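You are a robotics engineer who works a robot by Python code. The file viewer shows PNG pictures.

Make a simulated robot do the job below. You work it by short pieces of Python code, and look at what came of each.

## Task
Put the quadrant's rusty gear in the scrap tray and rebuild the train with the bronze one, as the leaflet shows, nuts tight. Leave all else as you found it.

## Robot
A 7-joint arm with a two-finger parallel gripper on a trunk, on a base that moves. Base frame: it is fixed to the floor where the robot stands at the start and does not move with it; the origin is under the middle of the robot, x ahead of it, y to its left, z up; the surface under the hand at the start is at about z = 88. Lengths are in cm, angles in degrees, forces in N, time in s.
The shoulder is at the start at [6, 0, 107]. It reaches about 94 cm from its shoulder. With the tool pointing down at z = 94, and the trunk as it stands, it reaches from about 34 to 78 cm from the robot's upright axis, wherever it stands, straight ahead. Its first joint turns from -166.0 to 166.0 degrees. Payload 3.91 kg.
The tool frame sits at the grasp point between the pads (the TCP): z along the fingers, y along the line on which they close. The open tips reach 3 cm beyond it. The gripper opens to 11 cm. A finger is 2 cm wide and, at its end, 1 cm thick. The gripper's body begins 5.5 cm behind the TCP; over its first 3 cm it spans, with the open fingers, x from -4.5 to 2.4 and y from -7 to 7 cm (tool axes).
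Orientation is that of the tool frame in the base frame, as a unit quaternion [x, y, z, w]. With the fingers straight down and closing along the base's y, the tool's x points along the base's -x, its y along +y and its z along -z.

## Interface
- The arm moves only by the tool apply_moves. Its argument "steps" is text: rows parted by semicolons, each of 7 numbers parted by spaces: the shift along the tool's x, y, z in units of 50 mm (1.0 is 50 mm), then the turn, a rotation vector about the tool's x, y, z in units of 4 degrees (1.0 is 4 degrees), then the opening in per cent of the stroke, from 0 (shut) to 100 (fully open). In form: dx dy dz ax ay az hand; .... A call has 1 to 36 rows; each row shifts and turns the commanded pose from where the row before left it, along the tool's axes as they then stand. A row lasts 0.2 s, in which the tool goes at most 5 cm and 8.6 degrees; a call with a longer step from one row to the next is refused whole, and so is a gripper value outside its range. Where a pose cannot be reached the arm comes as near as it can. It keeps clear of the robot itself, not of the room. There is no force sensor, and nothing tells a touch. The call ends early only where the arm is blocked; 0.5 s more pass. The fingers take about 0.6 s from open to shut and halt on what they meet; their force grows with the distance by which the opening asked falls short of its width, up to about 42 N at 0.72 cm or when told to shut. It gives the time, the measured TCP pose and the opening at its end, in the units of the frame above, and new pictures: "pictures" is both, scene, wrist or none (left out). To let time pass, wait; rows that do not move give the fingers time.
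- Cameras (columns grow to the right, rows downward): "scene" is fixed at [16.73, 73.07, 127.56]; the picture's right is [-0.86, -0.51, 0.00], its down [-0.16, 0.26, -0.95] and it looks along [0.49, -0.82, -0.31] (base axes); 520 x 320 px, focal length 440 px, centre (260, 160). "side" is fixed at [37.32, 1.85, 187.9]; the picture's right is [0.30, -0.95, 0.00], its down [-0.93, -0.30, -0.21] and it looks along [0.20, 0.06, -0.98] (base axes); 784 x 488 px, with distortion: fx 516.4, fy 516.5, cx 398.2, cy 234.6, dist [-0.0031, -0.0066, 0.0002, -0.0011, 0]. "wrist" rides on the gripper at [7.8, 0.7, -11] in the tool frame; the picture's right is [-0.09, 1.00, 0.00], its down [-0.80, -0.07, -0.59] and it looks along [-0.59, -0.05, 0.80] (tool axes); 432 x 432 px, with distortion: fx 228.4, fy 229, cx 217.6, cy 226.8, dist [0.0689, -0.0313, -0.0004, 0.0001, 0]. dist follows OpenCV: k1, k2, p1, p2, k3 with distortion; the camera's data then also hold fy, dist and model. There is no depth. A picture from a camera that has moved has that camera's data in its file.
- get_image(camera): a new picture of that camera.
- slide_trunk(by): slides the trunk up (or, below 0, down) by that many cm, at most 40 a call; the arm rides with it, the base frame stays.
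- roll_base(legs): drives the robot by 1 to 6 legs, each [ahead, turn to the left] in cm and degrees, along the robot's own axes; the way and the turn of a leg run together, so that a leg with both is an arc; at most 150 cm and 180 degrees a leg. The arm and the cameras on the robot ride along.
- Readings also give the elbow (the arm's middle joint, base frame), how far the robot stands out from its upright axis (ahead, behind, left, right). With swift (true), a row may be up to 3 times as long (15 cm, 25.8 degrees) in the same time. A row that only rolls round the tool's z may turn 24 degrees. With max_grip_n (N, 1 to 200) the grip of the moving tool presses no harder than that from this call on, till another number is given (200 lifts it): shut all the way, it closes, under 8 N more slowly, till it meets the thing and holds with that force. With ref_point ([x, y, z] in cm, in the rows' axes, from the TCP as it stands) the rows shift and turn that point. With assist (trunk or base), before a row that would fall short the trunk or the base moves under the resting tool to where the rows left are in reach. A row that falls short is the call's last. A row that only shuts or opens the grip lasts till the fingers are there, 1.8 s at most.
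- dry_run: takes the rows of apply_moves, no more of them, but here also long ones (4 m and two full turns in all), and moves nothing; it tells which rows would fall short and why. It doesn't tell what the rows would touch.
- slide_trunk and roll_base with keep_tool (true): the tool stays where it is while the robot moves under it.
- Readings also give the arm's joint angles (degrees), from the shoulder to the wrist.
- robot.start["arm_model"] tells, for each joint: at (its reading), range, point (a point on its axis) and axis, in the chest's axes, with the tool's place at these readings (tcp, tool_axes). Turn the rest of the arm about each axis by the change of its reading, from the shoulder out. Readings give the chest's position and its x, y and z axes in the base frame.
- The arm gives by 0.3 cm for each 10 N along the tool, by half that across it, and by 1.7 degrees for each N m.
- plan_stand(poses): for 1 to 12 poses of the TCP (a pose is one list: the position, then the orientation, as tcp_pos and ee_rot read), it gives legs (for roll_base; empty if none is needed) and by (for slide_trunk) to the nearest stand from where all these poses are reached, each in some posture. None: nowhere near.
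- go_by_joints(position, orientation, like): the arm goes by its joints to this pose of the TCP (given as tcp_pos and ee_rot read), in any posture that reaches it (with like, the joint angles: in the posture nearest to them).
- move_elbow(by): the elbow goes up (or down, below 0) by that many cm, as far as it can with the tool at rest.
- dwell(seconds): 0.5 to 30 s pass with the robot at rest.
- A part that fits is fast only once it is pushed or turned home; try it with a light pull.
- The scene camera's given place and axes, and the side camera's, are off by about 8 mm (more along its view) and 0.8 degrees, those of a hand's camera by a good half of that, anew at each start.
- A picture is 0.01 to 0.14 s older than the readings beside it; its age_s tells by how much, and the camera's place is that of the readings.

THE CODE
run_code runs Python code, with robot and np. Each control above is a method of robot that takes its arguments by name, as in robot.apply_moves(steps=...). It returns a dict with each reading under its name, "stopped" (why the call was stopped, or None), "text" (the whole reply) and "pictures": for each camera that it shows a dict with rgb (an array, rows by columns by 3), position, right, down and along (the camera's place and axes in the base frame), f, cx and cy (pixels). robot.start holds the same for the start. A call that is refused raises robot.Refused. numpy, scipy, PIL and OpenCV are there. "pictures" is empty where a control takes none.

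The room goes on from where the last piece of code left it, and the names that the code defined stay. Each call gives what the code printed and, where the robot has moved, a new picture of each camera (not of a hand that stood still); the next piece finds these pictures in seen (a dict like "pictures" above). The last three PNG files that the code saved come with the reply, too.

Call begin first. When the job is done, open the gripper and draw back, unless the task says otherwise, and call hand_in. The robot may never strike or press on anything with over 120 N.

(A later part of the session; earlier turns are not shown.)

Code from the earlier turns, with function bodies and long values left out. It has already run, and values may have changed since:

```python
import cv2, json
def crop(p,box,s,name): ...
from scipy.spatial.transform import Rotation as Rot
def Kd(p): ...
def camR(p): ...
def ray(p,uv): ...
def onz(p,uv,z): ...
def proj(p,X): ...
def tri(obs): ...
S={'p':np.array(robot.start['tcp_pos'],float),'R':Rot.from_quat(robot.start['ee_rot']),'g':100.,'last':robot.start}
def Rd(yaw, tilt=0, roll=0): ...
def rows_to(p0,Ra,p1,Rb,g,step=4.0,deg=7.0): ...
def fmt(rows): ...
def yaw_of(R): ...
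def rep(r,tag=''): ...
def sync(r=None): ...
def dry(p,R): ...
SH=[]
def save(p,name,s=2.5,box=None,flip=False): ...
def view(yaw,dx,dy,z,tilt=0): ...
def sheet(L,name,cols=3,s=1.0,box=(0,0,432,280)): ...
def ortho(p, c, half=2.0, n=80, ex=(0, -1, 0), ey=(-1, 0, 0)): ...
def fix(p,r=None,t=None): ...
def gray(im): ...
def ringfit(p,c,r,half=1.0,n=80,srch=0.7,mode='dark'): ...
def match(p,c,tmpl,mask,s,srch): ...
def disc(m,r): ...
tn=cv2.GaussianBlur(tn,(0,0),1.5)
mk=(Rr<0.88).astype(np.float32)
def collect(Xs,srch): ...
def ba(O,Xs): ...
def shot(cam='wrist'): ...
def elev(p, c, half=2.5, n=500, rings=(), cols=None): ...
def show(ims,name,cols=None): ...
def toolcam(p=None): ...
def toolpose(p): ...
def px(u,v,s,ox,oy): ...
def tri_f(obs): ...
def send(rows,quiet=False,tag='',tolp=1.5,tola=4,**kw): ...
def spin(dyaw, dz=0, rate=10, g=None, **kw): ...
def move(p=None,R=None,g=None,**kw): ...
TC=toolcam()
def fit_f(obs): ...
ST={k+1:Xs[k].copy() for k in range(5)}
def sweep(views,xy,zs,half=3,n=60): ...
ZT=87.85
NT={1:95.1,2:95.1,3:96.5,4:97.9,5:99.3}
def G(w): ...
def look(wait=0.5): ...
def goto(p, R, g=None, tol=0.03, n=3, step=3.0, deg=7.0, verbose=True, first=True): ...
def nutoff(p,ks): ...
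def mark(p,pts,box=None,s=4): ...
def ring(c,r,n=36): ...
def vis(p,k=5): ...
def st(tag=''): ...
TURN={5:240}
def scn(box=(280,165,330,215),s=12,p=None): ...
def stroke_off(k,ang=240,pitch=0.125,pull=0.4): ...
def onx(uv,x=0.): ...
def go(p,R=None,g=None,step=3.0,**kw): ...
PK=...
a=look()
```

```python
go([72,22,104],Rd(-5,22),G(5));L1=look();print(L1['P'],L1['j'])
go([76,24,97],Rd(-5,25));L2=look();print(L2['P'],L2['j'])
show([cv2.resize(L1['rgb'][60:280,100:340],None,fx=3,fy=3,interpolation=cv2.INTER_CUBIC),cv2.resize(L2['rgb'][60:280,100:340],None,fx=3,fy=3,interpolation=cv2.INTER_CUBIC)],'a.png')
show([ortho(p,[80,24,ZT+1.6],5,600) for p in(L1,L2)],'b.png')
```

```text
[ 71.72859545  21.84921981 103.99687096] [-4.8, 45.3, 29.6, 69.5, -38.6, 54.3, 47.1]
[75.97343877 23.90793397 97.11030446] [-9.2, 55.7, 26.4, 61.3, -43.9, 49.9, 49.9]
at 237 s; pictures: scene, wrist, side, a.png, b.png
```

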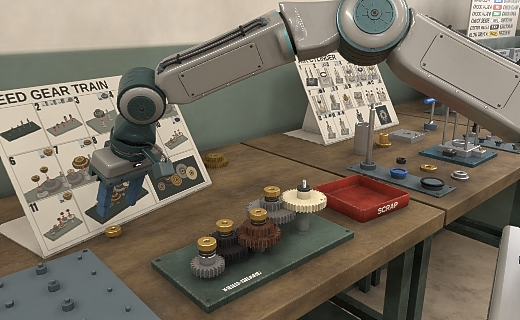

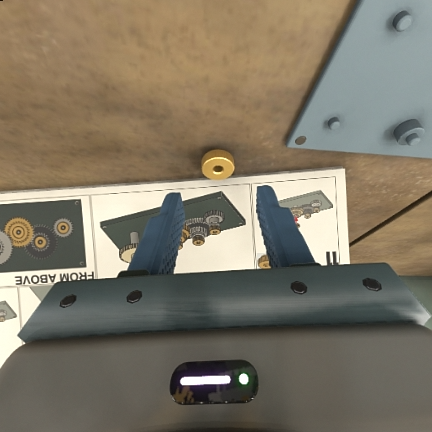

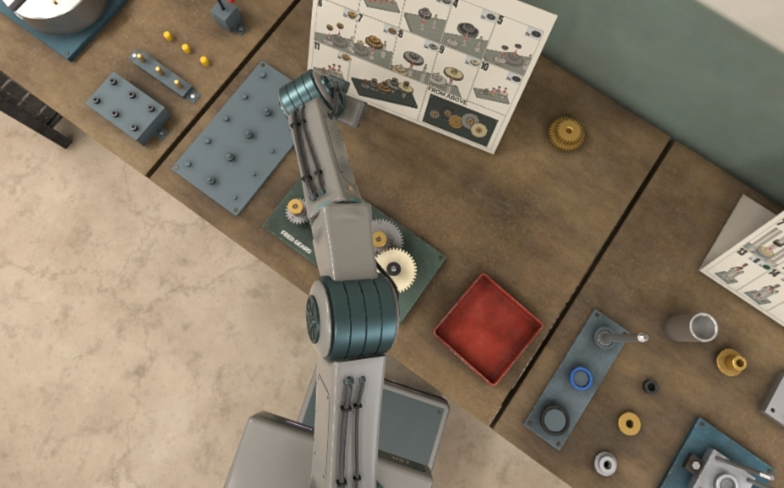

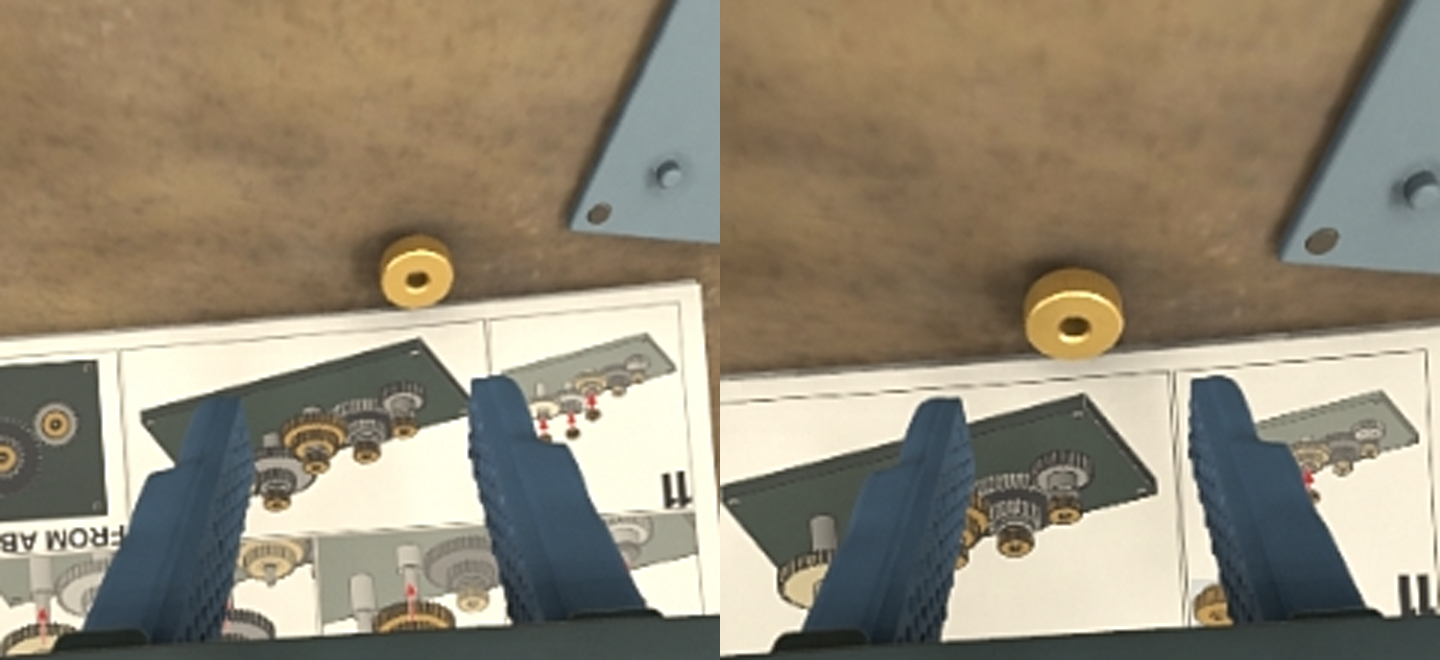

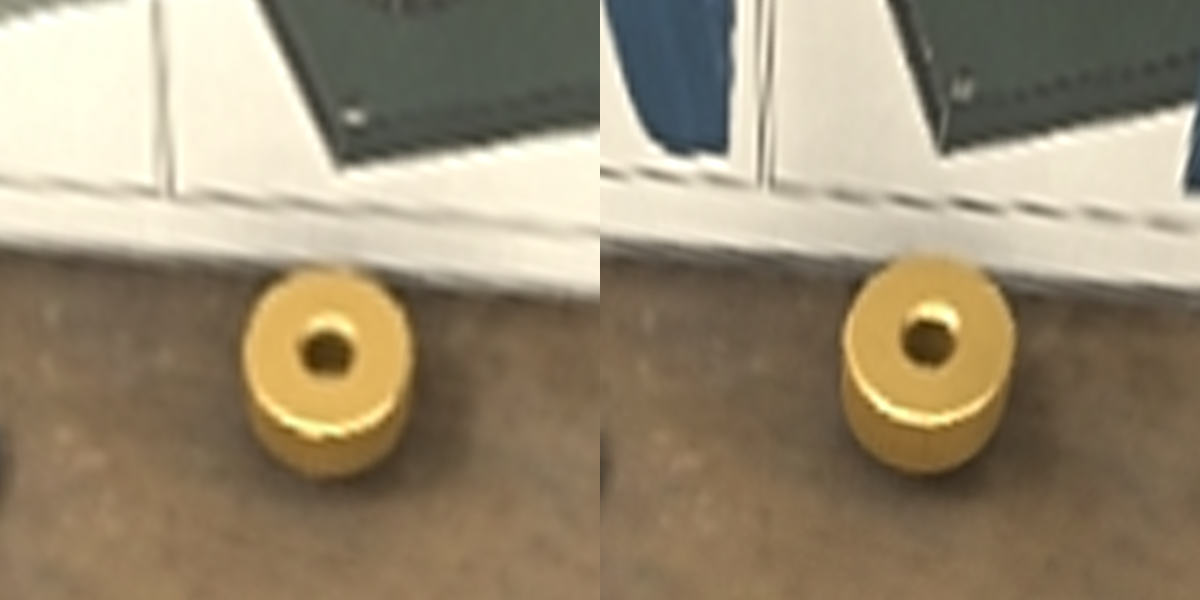

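```python
Rt=Rd(-5,20);zt=Rt.apply([0,0,1])
tip=np.array([79.45,23.5,ZT+0.55]);pt=tip-3*zt;print(pt)
dry(pt+S['off'],Rt)
a=goto(pt+[0,0,2.5],Rt,G(5),tol=0.12,n=1)
show([ortho(a,[79.25,23.5,ZT+1.6],3,600),mark(a,[a['P']+3*zt],(140,120,300,260),4)],'a.png')
```

```text
[78.42784404 23.58942706 91.21907786]
every row is in reach
at [78.39 23.53 93.76] e [ 0.04  0.06 -0.04] er [0.03 0.17 0.02] off [-0.06 -0.12  0.51] it 0 w 5.01 j7 42.2
at 238 s; pictures: scene, wrist, side, a.png
```

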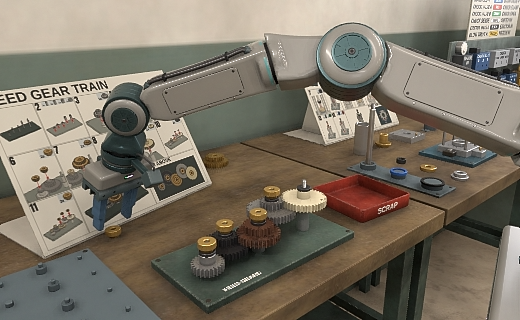

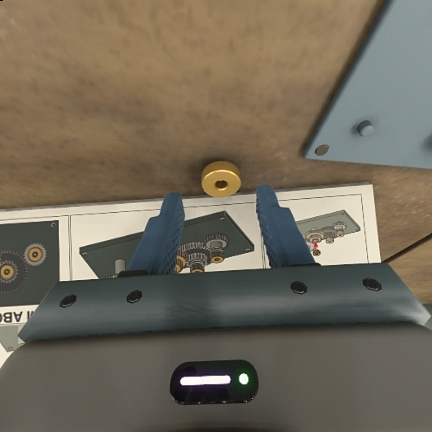

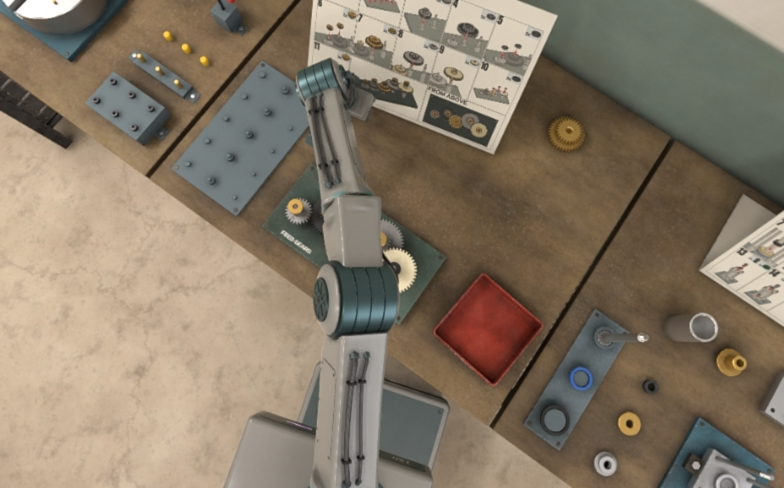

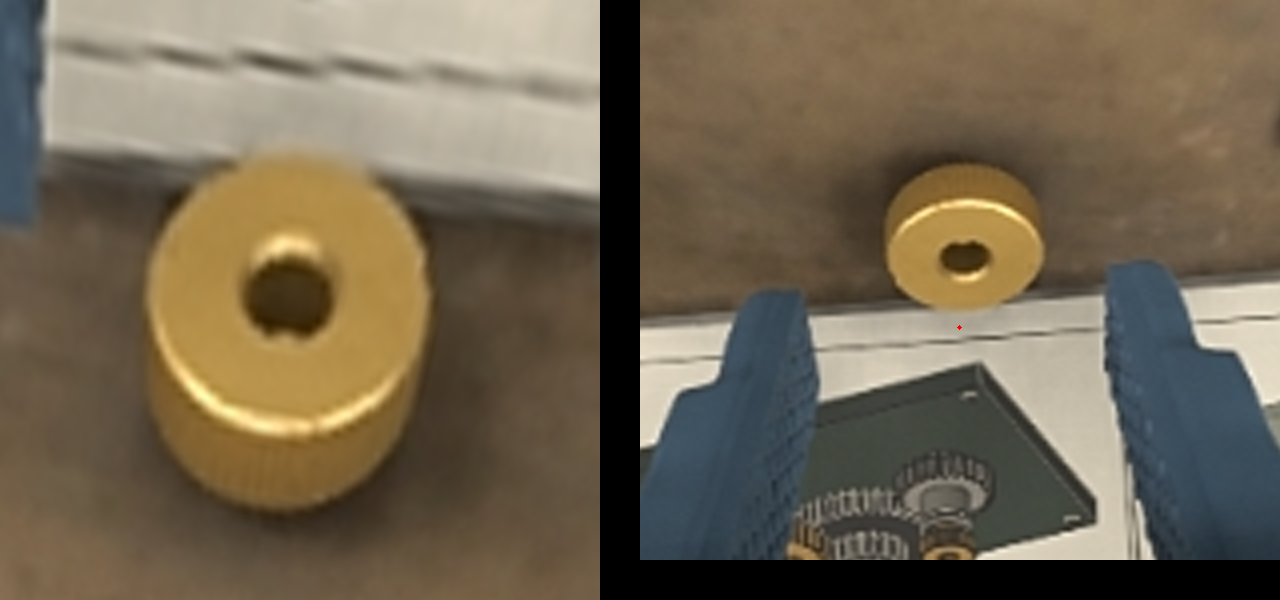

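```python
pt=pt+[0.08,0.1,0]
go(pt,step=1.0);a=look();print(a['P'])
move(g=0,max_grip_n=15,quiet=True);a=st('grip');H0=a
go(pt+[0,0,0.8],step=0.5);a=st('lift');H1=a
PK['n5']=(71,19.5)
tgt=np.array([PK['n5'][0]+0.2,PK['n5'][1],ZT+0.55])-3*zt
HH=[H0,H1]
for f in(0.33,0.66,1.0):
    go(pt+(tgt-pt)*f+[0,0,0.8],step=1.0);a=st(f);HH.append(a)
    if a['w']<2:break
show([mark(h,[[0,0,0]],(180,165,260,245),5) for h in HH],'a.png',3)
```

```text
[78.45074107 23.66768326 91.14314779]
grip P [78.45 23.67 91.14] P-cmd [-0.    0.09 -0.59] rerr [-0.02 -0.01 -0.05] yaw -5.1 w 2.7 j7 43.0
lift P [78.5  23.67 91.83] P-cmd [ 0.05  0.09 -0.69] rerr [-0.04 -0.03  0.01] yaw -5.0 w 2.7 j7 42.5
0.33 P [75.73 22.34 91.95] P-cmd [ 0.03  0.12 -0.57] rerr [-0.06 -0.07 -0.09] yaw -5.1 w 2.7 j7 47.6
0.66 P [73.07 20.95 92.08] P-cmd [ 0.11  0.08 -0.45] rerr [-0.09 -0.   -0.07] yaw -5.1 w 2.7 j7 50.9
1.0 P [70.1  19.47 92.  ] P-cmd [-0.02 -0.   -0.52] rerr [-0.07 -0.13 -0.15] yaw -5.2 w 2.7 j7 54.0
Traceback (most recent call last):
  File "code33", line 12, in <module>
    show([mark(h,[[0,0,0]],(180,165,260,245),5) for h in HH],'a.png',3)
          ~~~~^^^^^^^^^^^^^^^^^^^^^^^^^^^^^^^^^
  File "code21", line 29, in mark
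    for uv in proj(p,pts): cv2.circle(im,(int(round((uv[0]+.5)*s-.5)),int(round((uv[1]+.5)*s-.5))),2,(255,0,0),-1)
                           ~~~~~~~~~~^^^^^^^^^^^^^^^^^^^^^^^^^^^^^^^^^^^^^^^^^^^^^^^^^^^^^^^^^^^^^^^^^^^^^^^^^^^^^
cv2.error: OpenCV(4.12.0) :-1: error: (-5:Bad argument) in function 'circle'
> Overload resolution failed:
>  - Can't parse 'center'. Sequence item with index 0 has a wrong type
>  - Can't parse 'center'. Sequence item with index 0 has a wrong type
at 248 s; pictures: scene, wrist, side
```

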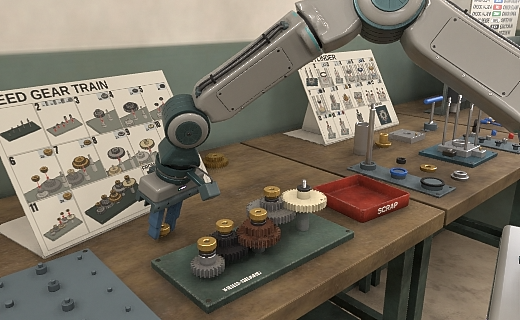

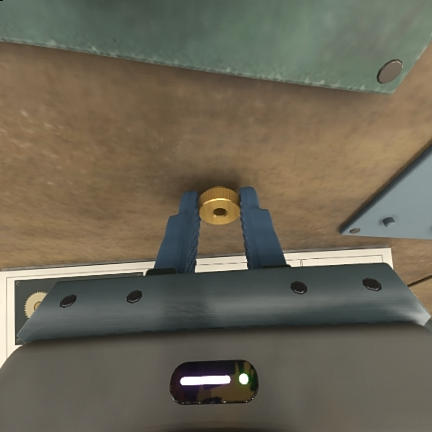

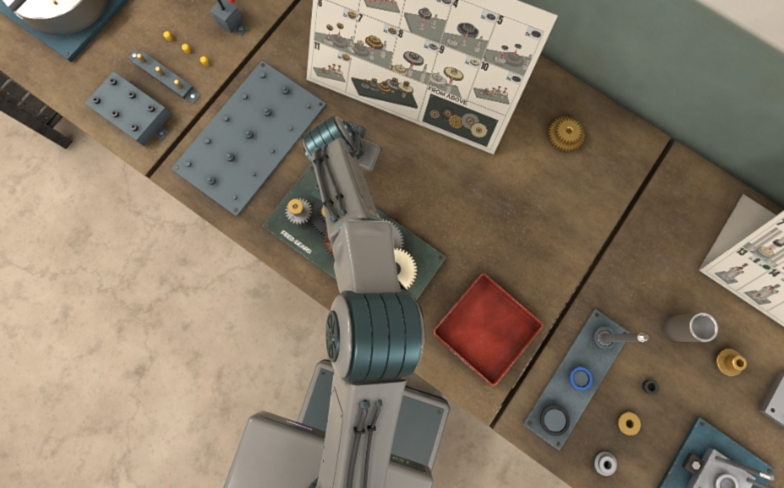

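```python
def cr(p,box,s): return cv2.resize(p['rgb'][box[1]:box[3],box[0]:box[2]],None,fx=s,fy=s,interpolation=cv2.INTER_CUBIC)
go([tgt[0],tgt[1],91.12],step=0.4);a=st('down');HH.append(a)
move(g=G(3.4),quiet=True);move(g=G(5),quiet=True);a=st('open');HH.append(a)
move(S['p']+[0,0,6],quiet=True,step=2);a=st();HH.append(a)
show([cr(h,(180,145,260,245),4) for h in HH],'a.png',4)
show([ortho(a,[*PK['n5'],ZT+1.6],3,600)],'b.png')
```

```text
down P [70.19 19.38 91.24] P-cmd [ 0.07 -0.09 -0.39] rerr [ 0.03 -0.11 -0.09] yaw -5.1 w 2.7 j7 54.3
open P [70.2  19.38 91.23] P-cmd [ 0.08 -0.09 -0.39] rerr [ 0.03 -0.11 -0.09] yaw -5.1 w 5.02 j7 54.3
 P [70.22 19.44 97.24] P-cmd [ 0.1  -0.03 -0.38] rerr [-0.02 -0.04 -0.07] yaw -5.1 w 5.01 j7 50.8
at 253 s; pictures: scene, wrist, side, a.png, b.png
```

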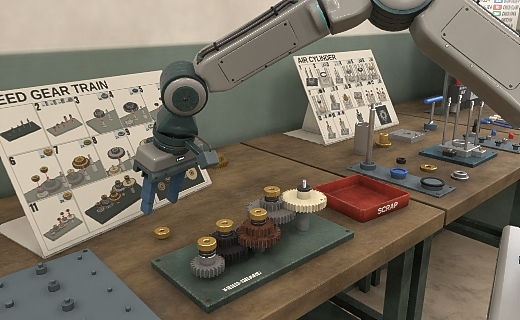

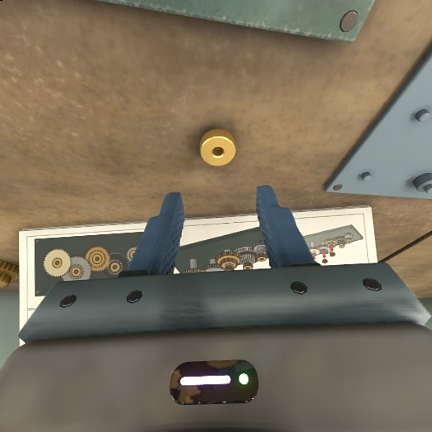

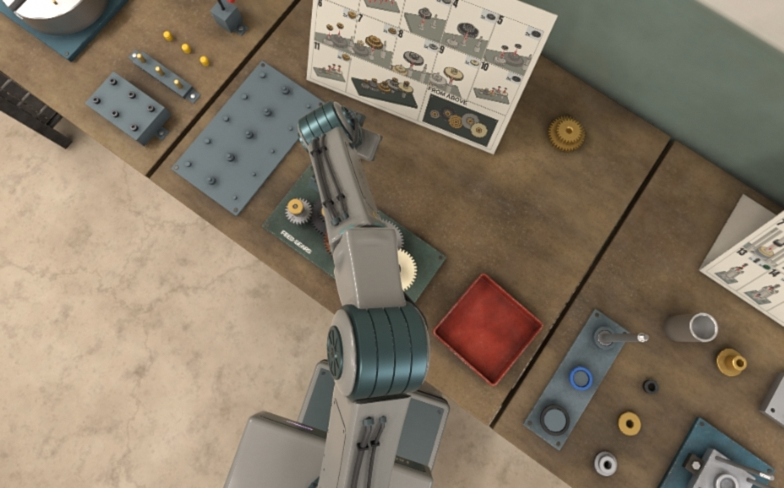

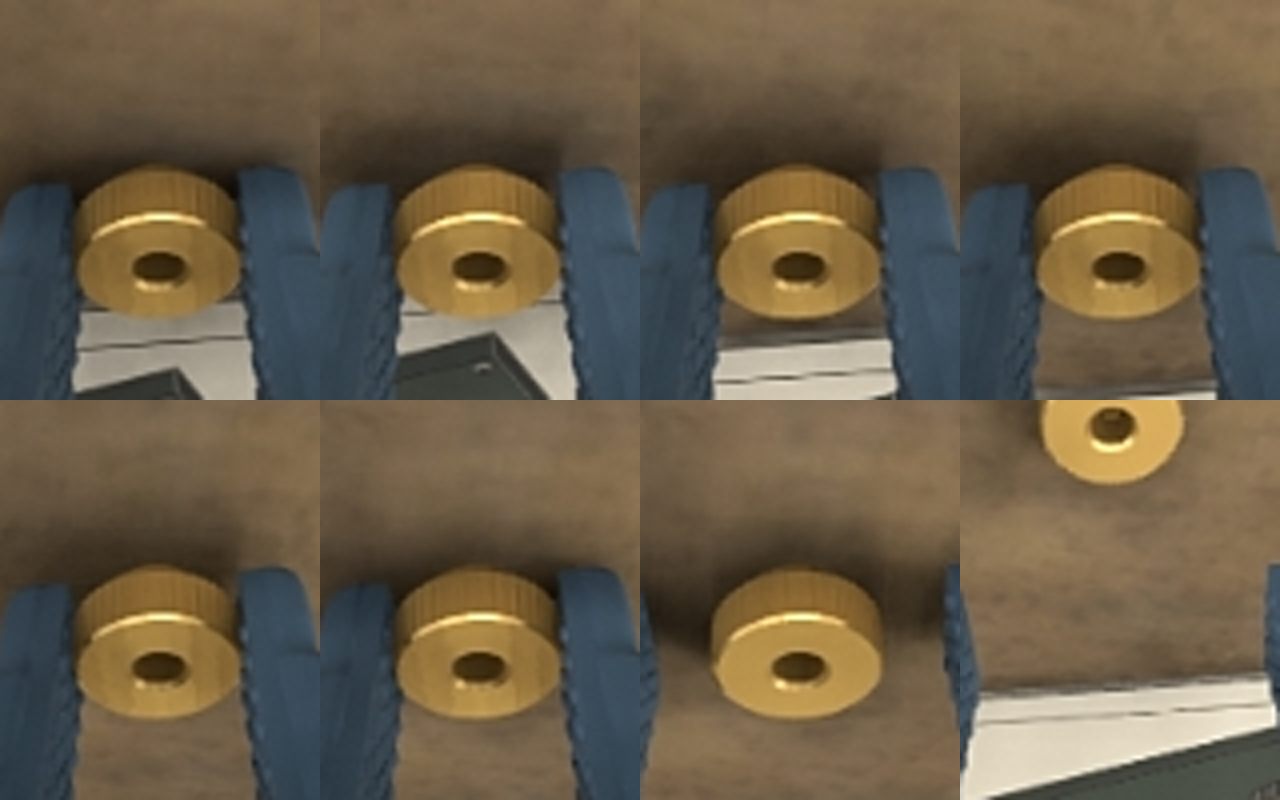

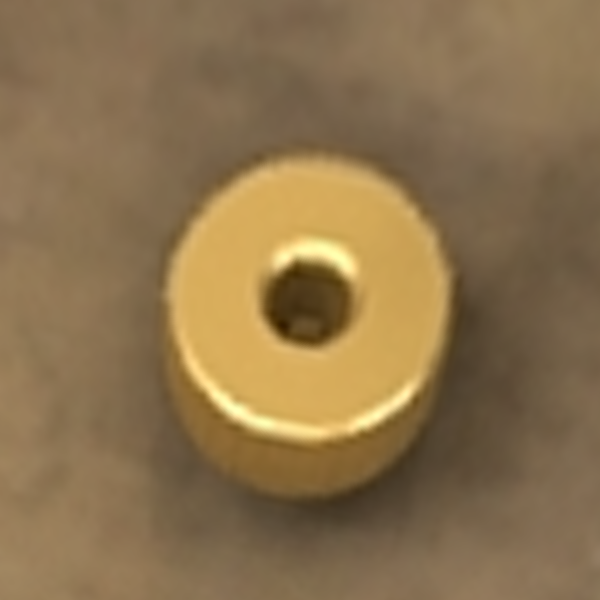

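```python
PK['n5']=(71.0,19.4)
def elbow_up():
    r=robot.move_elbow(by=10);S['last']=r
go([66,14,108],Rd(-18));elbow_up()
def center_on(X,z,yaw,w,k=None,tol=0.06,n=4):
    # put the tool axis on the nut's axis as seen in the picture
    tgt=np.array([X[0],X[1],z]);go(tgt,Rd(yaw),G(w),step=2.0)
    for i in range(n):
        a=look();Y,q=match(a,X,tn,mk,0.04,0.6)
        e=np.array([Y[0],Y[1],z])-a['P']
        print('  e',np.round(e,2),'q %.2f'%q)
        if np.abs(e[:2]).max()<tol and abs(e[2])<0.15 or i==n-1: break
        move(S['p']+e,quiet=True)
    S['off']=S['p']+e-tgt
    return a
go([ST[4][0],ST[4][1],108],Rd(-115),G(4.4))
a=center_on(ST[4],NT[4]+3.8,-115,4.4);print(S['off'],a['j'])
a=center_on(ST[4],NT[4]+1.9,-115,4.4,n=3);print(S['off'])
show([cr(a,(120,100,320,280),4),scn((240,150,320,230),9)],'a.png')
```

```text
e [ 0.05  0.04 -0.15] q 0.90
[-0.01407742 -0.07832254  0.36069544] [-2.9, 22.8, 10.2, 105.2, -5.0, 52.3, 130.4]
  e [0.1  0.02 0.28] q 0.89
  e [ 0.02 -0.07 -0.08] q 0.90
  e [-0.05  0.05  0.05] q 0.90
[ 0.04824378 -0.07685046  0.61022152]
at 264 s; pictures: scene, wrist, side, a.png
```

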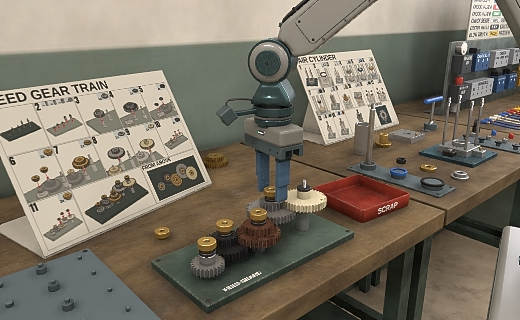

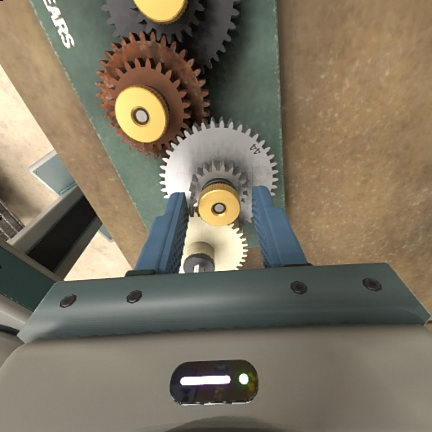

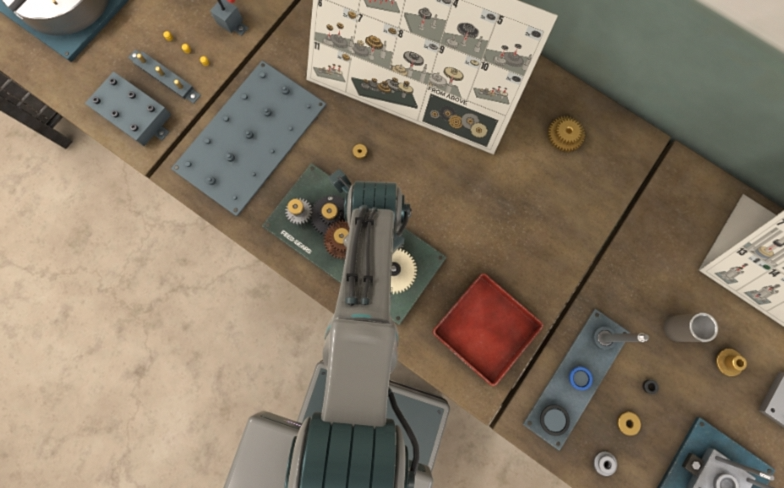

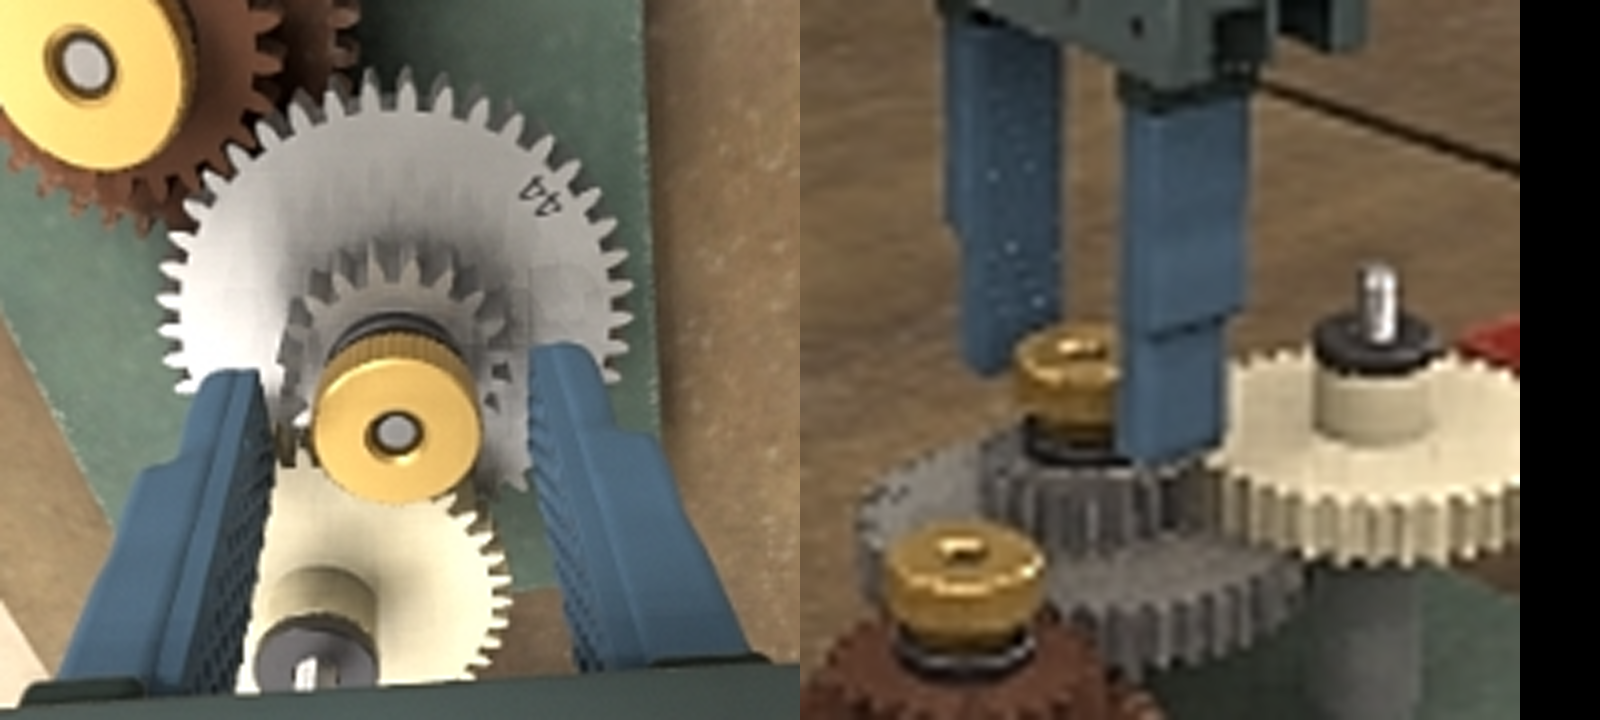

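```python
def plain_stroke(k,ang,F,back=True):
    move(g=0,quiet=True,max_grip_n=F);a0=look(0.5)
    spin(ang,dz=0.125*ang/360,rate=12,quiet=True);TURN[k]=TURN.get(k,0)+ang
    a=look();e=np.degrees((a['R']*S['R'].inv()).as_rotvec())[2]
    print('turned',TURN[k],'z0 %.2f z %.2f cmd %.2f'%(a0['P'][2],a['P'][2],S['p'][2]),'lag %.2f'%e,'w',a0['w'],a['w'],'xy',np.round(a['P'][:2],2),'j',a['j'][2],a['j'][6])
    if back: move(g=G(4.2),quiet=True);spin(-ang,rate=20,quiet=True)
    return a
def pull(d=0.4):
    a=look();move(S['p']+[0,0,d],quiet=True);b=look();rise=b['P'][2]-a['P'][2];print('  pull: z %.2f -> %.2f'%(a['P'][2],b['P'][2]))
    if rise>0.55*d: return True
    move(S['p']-[0,0,d],quiet=True);return False
plain_stroke(4,240,35)
for i in range(4): plain_stroke(4,240,20)
a=plain_stroke(4,240,20,back=False);free=pull();print(free)
show([cr(look(),(160,140,280,260),5),scn((240,160,300,220),10)],'a.png')
```

```text
turned 240 z0 99.74 z 99.74 cmd 100.44 lag 0.39 w 2.69 2.69 xy [53.26  9.39] j 63.8 -79.6
turned 480 z0 99.77 z 99.89 cmd 100.53 lag -0.02 w 2.68 2.68 xy [53.32  9.4 ] j 63.6 -79.2
turned 720 z0 99.74 z 99.77 cmd 100.61 lag -0.04 w 2.71 2.71 xy [53.3   9.41] j 63.4 -79.5
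turned 960 z0 99.76 z 99.84 cmd 100.69 lag 0.04 w 2.7 2.7 xy [53.35  9.42] j 63.7 -79.4
turned 1200 z0 99.66 z 99.89 cmd 100.78 lag -0.01 w 2.69 2.69 xy [53.27  9.41] j 63.6 -79.7
turned 1440 z0 99.71 z 99.80 cmd 100.86 lag 0.00 w 2.69 2.69 xy [53.34  9.47] j 62.8 -79.8
  pull: z 99.80 -> 99.81
False
at 325 s; pictures: scene, wrist, side, a.png
```

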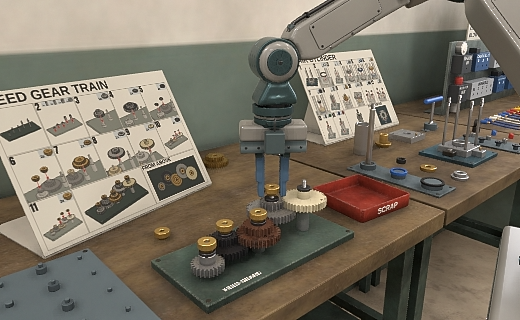

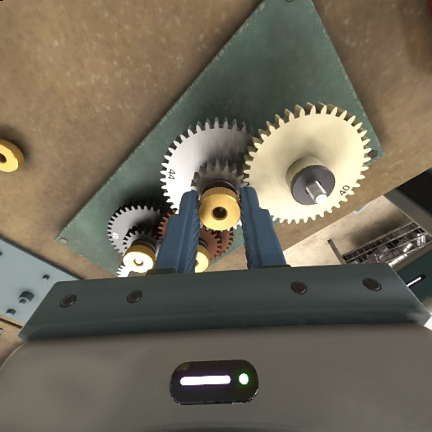

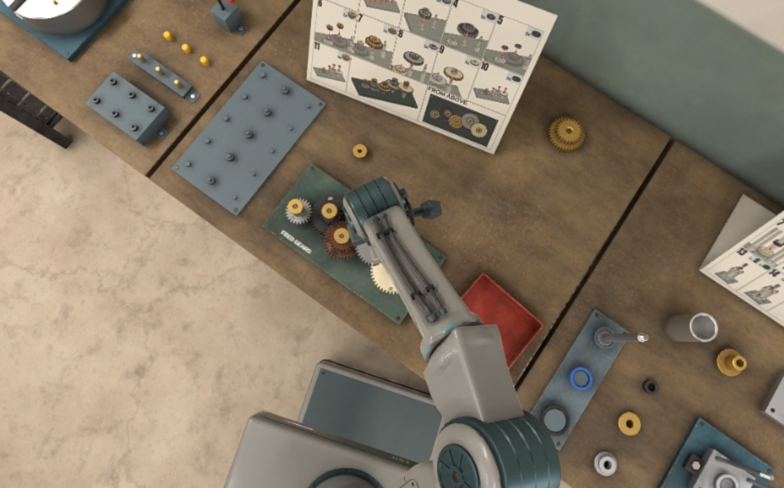

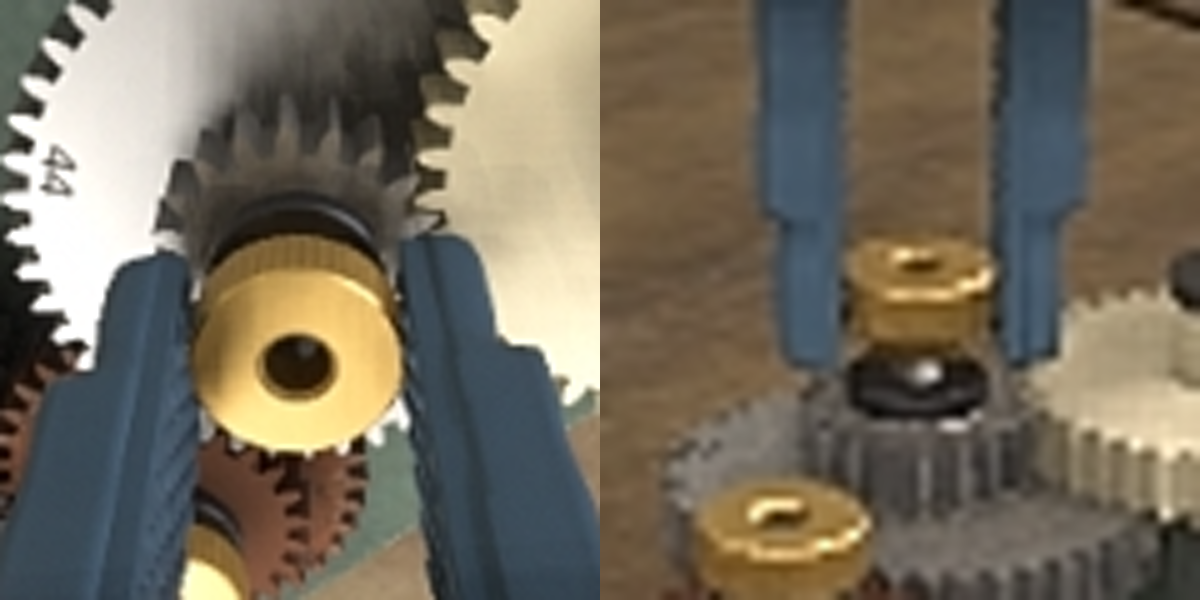

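```python
move(g=G(4.2),quiet=True);spin(-240,rate=20,quiet=True)
a=look();move(S['p']+[0,0,100.1-a['P'][2]],quiet=True)
move(g=0,quiet=True,max_grip_n=20);a=st()
for i in range(6):
    spin(40,rate=10,quiet=True);TURN[4]+=40;print(TURN[4])
    free=pull(0.35)
    if free: break
a=st()
show([cr(a,(160,140,280,260),5),scn((240,160,300,220),10)],'a.png')
```

```text
P [ 53.28   9.27 100.13] P-cmd [-0.14  0.08 -1.12] rerr [-0.18 -0.1  -0.21] yaw -115.2 w 2.73 j7 130.0
1480
  pull: z 100.16 -> 100.55
 P [ 53.48   9.13 100.55] P-cmd [ 0.06 -0.06 -1.04] rerr [-0.08 -0.25 -0.06] yaw -75.1 w 2.73 j7 93.4
at 334 s; pictures: scene, wrist, side, a.png
```

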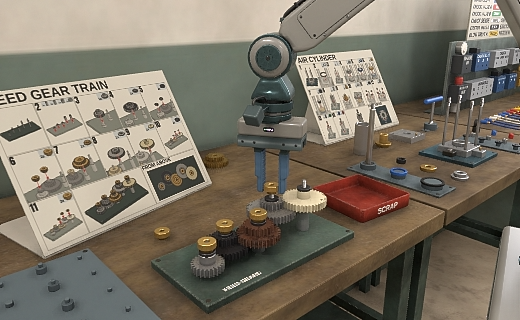

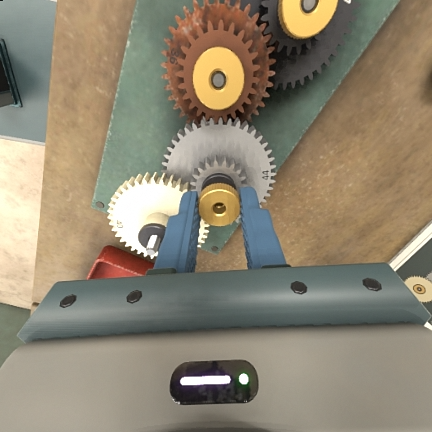

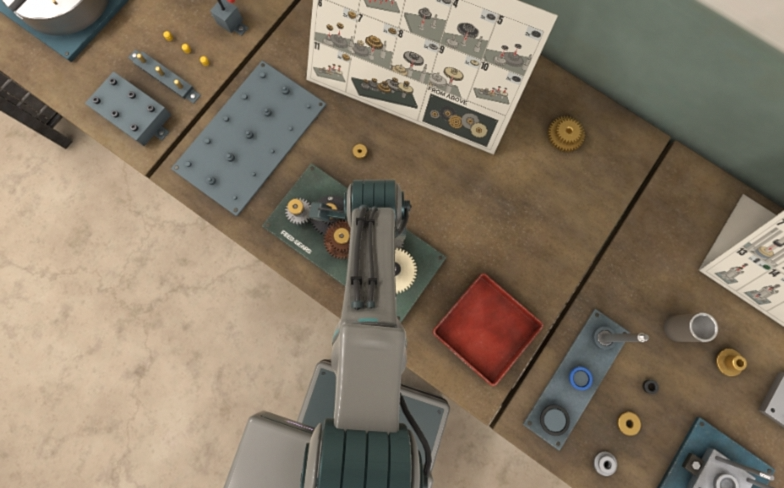

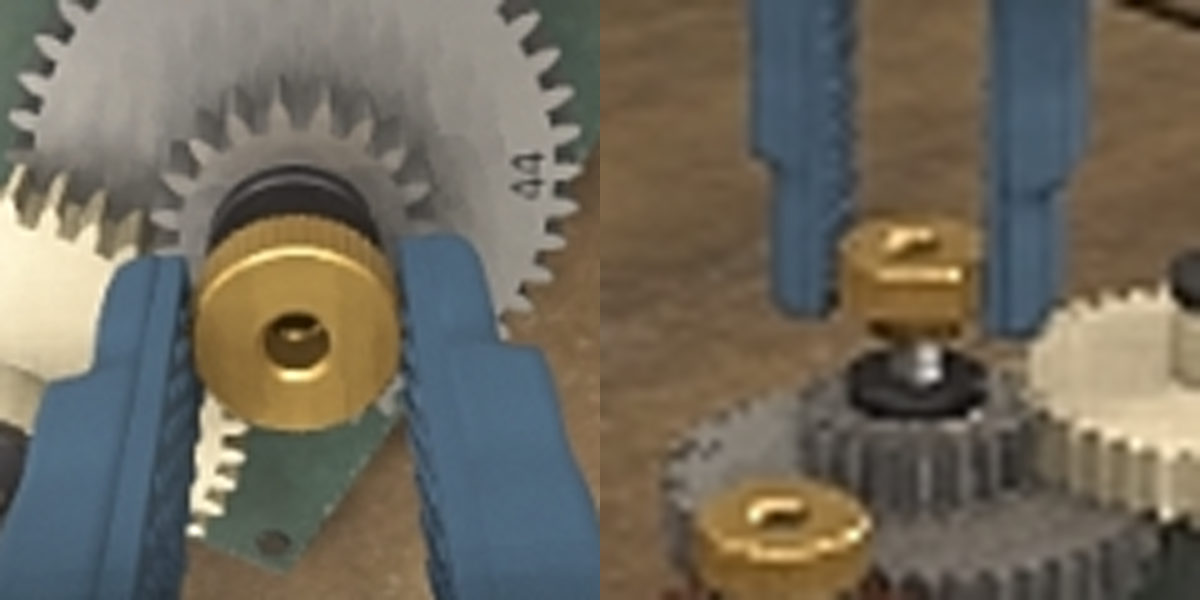

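```python
def resync_off():
    a=look();S['off']=S['p']-a['P'];return a
def carry(pts,R=None,step=1.2,deg=4.0):
    w0=S['last']['gripper_width']
    for p in pts:
        go(p,R,step=step,deg=deg)
        w=S['last']['gripper_width']
        if abs(w-w0)>0.25: raise RuntimeError('opening changed %.2f -> %.2f at %s'%(w0,w,p))
def setdown(xy,z,R,wopen,pre=1.0):
    a=goto([xy[0],xy[1],z+pre],R,tol=0.12,n=1,step=1.2,deg=4)
    go([xy[0],xy[1],z],step=0.3);a=st('down')
    w=a['w'];move(g=G(w+0.6),quiet=True);move(g=G(wopen),quiet=True);b=st('open')
    move(S['p']+[0,0,5],quiet=True,step=1.5);c=look();return a,b,c
a=resync_off();x,y=a['P'][:2]
carry([[x,y,101.3],[x,y,103]],step=0.6)
PK['n4']=(68,12.5)
carry([[60,11,103],[66,12.3,100]],Rd(-45))
carry([[68,12.5,95]],Rd(-18))
a,b,c=setdown(PK['n4'],91.2,Rd(-18),4.6)
show([cr(a,(170,150,270,250),5),cr(b,(170,150,270,250),5),ortho(c,[*PK['n4'],ZT+1.6],2.5,500)],'a.png')
```

```text
at [67.97 12.48 92.2 ] e [0.03 0.02 0.  ] er [-0.06  0.14 -0.03] off [-0.1  -0.13  1.02] it 1 w 2.73 j7 43.5
down P [67.89 12.49 91.26] P-cmd [-0.01  0.12 -0.95] rerr [ 0.11 -0.32  0.11] yaw -17.9 w 2.73 j7 43.6
open P [68.05 12.45 91.27] P-cmd [ 0.15  0.08 -0.95] rerr [ 0.12 -0.34  0.17] yaw -17.9 w 4.6 j7 43.6
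at 350 s; pictures: scene, wrist, side, a.png
```

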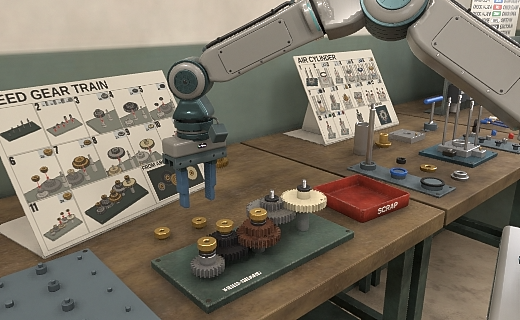

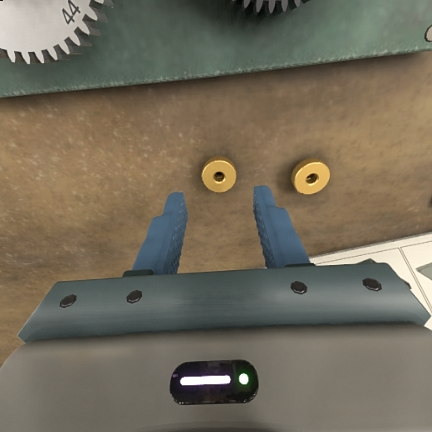

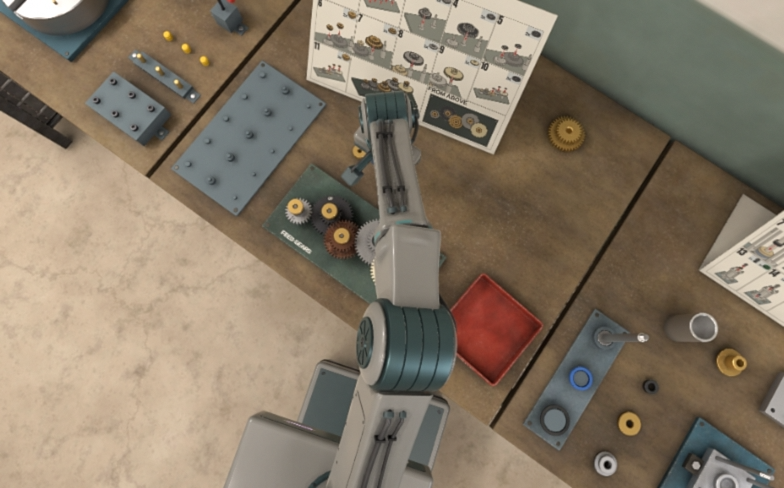

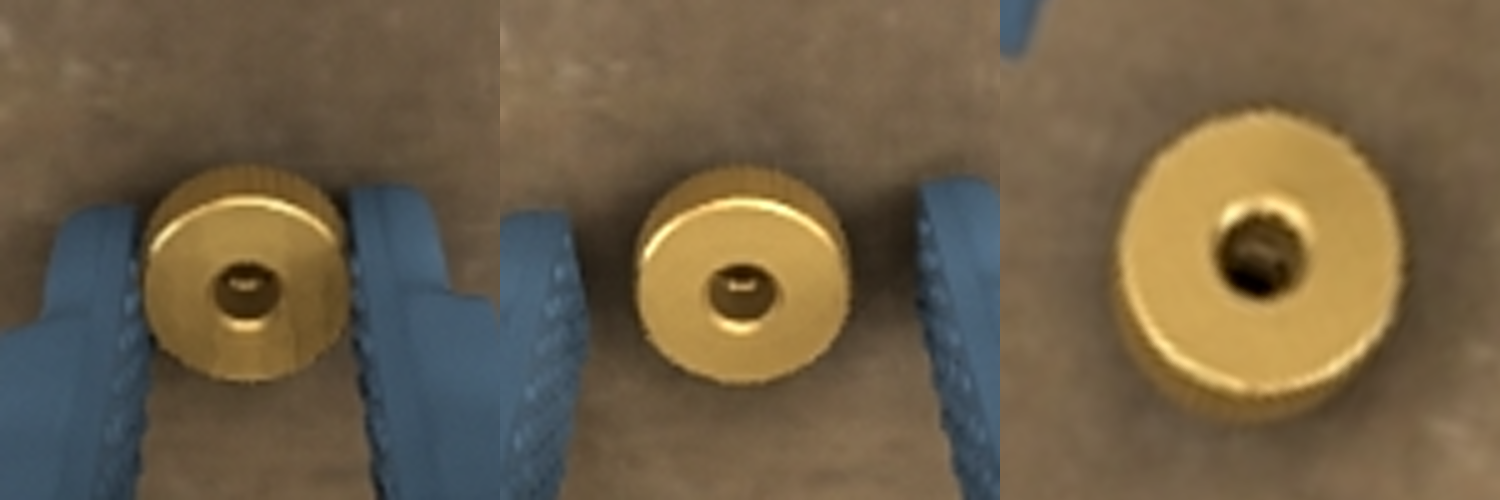

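```python
go([62,14,106],Rd(-60));elbow_up();a=resync_off();z0=a['P'][2]
send([[0,0,-0.004,0,0,0,S['g']]]*30,quiet=True);a=look();print('30 x 0.02cm ->',a['P'][2]-z0);z0=a['P'][2]
send([[0,0,-0.004,0,0,0.25,S['g']]]*30,quiet=True);a=look();print('30 x 0.02cm with roll ->',a['P'][2]-z0);z0=a['P'][2]
send([[0,0,-0.001,0,0,0.1,S['g']]]*36,quiet=True);send([[0,0,-0.001,0,0,0.1,S['g']]]*36,quiet=True);a=look();print('72 x 0.005cm with roll ->',a['P'][2]-z0);z0=a['P'][2]
resync_off()
go([ST[3][0],ST[3][1],106],Rd(-115),G(4.4))
a=center_on(ST[3],NT[3]+3.8,-115,4.4);print(S['off'],a['j'])
a=center_on(ST[3],NT[3]+1.9,-115,4.4,n=3);print(S['off'])
show([cr(a,(120,100,320,280),4),scn((220,170,300,250),9)],'a.png')
```

```text
30 x 0.02cm -> 0.4976518502258074
30 x 0.02cm with roll -> 0.6171393660486189
72 x 0.005cm with roll -> 0.6985995983150843
  e [0.09 0.1  0.11] q 0.87
  e [-0.03 -0.08 -0.08] q 0.89
  e [-0.03  0.1   0.13] q 0.88
  e [-0.02 -0.08 -0.1 ] q 0.88
[ 0.01230911 -0.14628065  0.76154533] [-12.5, 24.7, 8.6, 104.5, -4.9, 51.2, 138.4]
  e [-0.06  0.02 -0.06] q 0.88
[-0.0444004  -0.12920544  0.69922392]
at 389 s; pictures: scene, wrist, side, a.png
```

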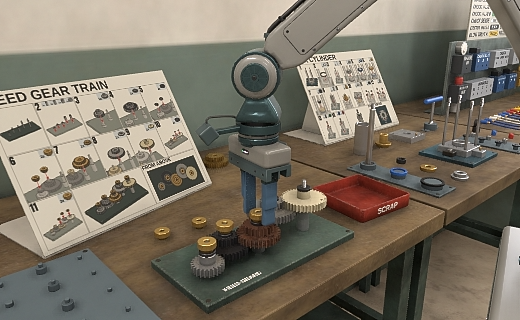

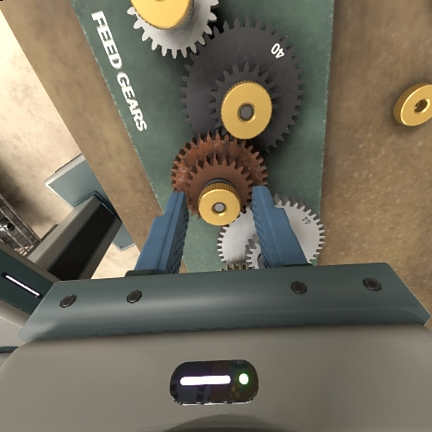

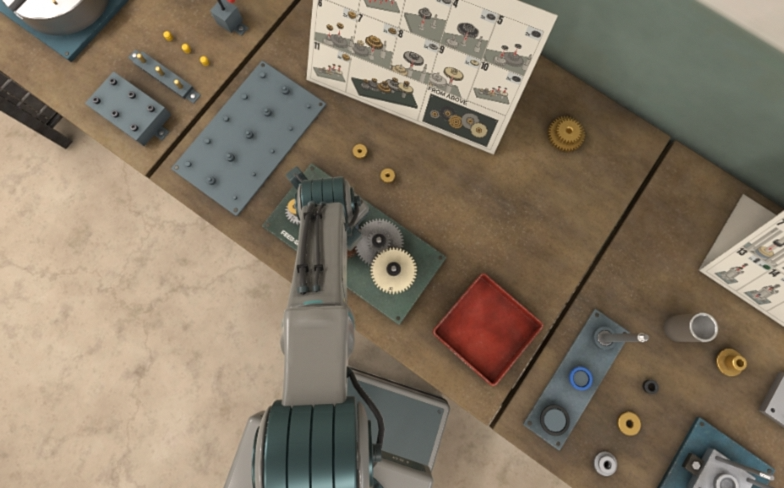

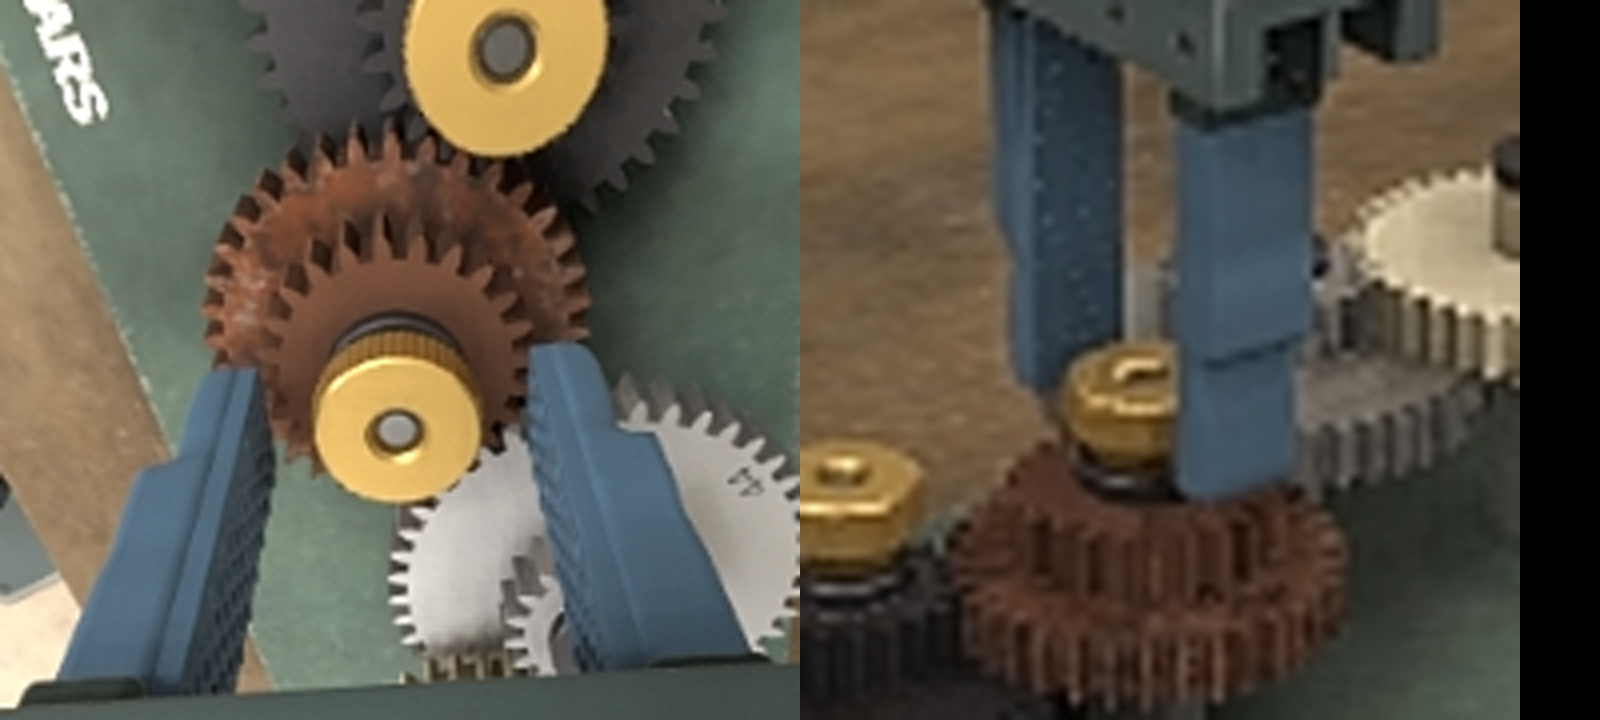

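```python
_send=send
def send(rows,**kw):
    out=[];rem=np.zeros(3)
    for w in rows:
        d=np.array(w[:3],float)+rem;q=np.round(d/0.002)*0.002
        rem=Rot.from_rotvec(np.radians(np.array(w[3:6])*4)).inv().apply(d-q)
        out.append(list(q)+list(w[3:]))
    return _send(out,**kw)
plain_stroke(3,240,35)
for i in range(5): plain_stroke(3,240,20)
a=look();move(S['p']+[0,0,98.7-a['P'][2]],quiet=True)
move(g=0,quiet=True,max_grip_n=20);a=st();ZG=a['P'][2]
for i in range(6):
    spin(40,rate=10,quiet=True);TURN[3]+=40;print(TURN[3])
    free=pull(0.35)
    if free: break
a=st()
show([cr(a,(160,140,280,260),5),scn((230,180,290,240),10)],'a.png')
```

```text
turned 240 z0 98.45 z 98.58 cmd 99.24 lag 0.08 w 2.69 2.69 xy [52.2  16.13] j 64.4 -69.3
Traceback (most recent call last):
  File "code40", line 10, in <module>
    plain_stroke(3,240,35)
    ~~~~~~~~~~~~^^^^^^^^^^
  File "code36", line 7, in plain_stroke
    if back: move(g=G(4.2),quiet=True);spin(-ang,rate=20,quiet=True)
                                       ~~~~^^^^^^^^^^^^^^^^^^^^^^^^^
  File "code18", line 19, in spin
    assert abs(j7-dyaw)<168 or abs(j7-dyaw)<abs(j7),('joint 7',j7)
           ^^^^^^^^^^^^^^^^^^^^^^^^^^^^^^^^^^^^^^^^
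AssertionError: ('joint 7', -69.1)
at 396 s; pictures: scene, wrist, side
```

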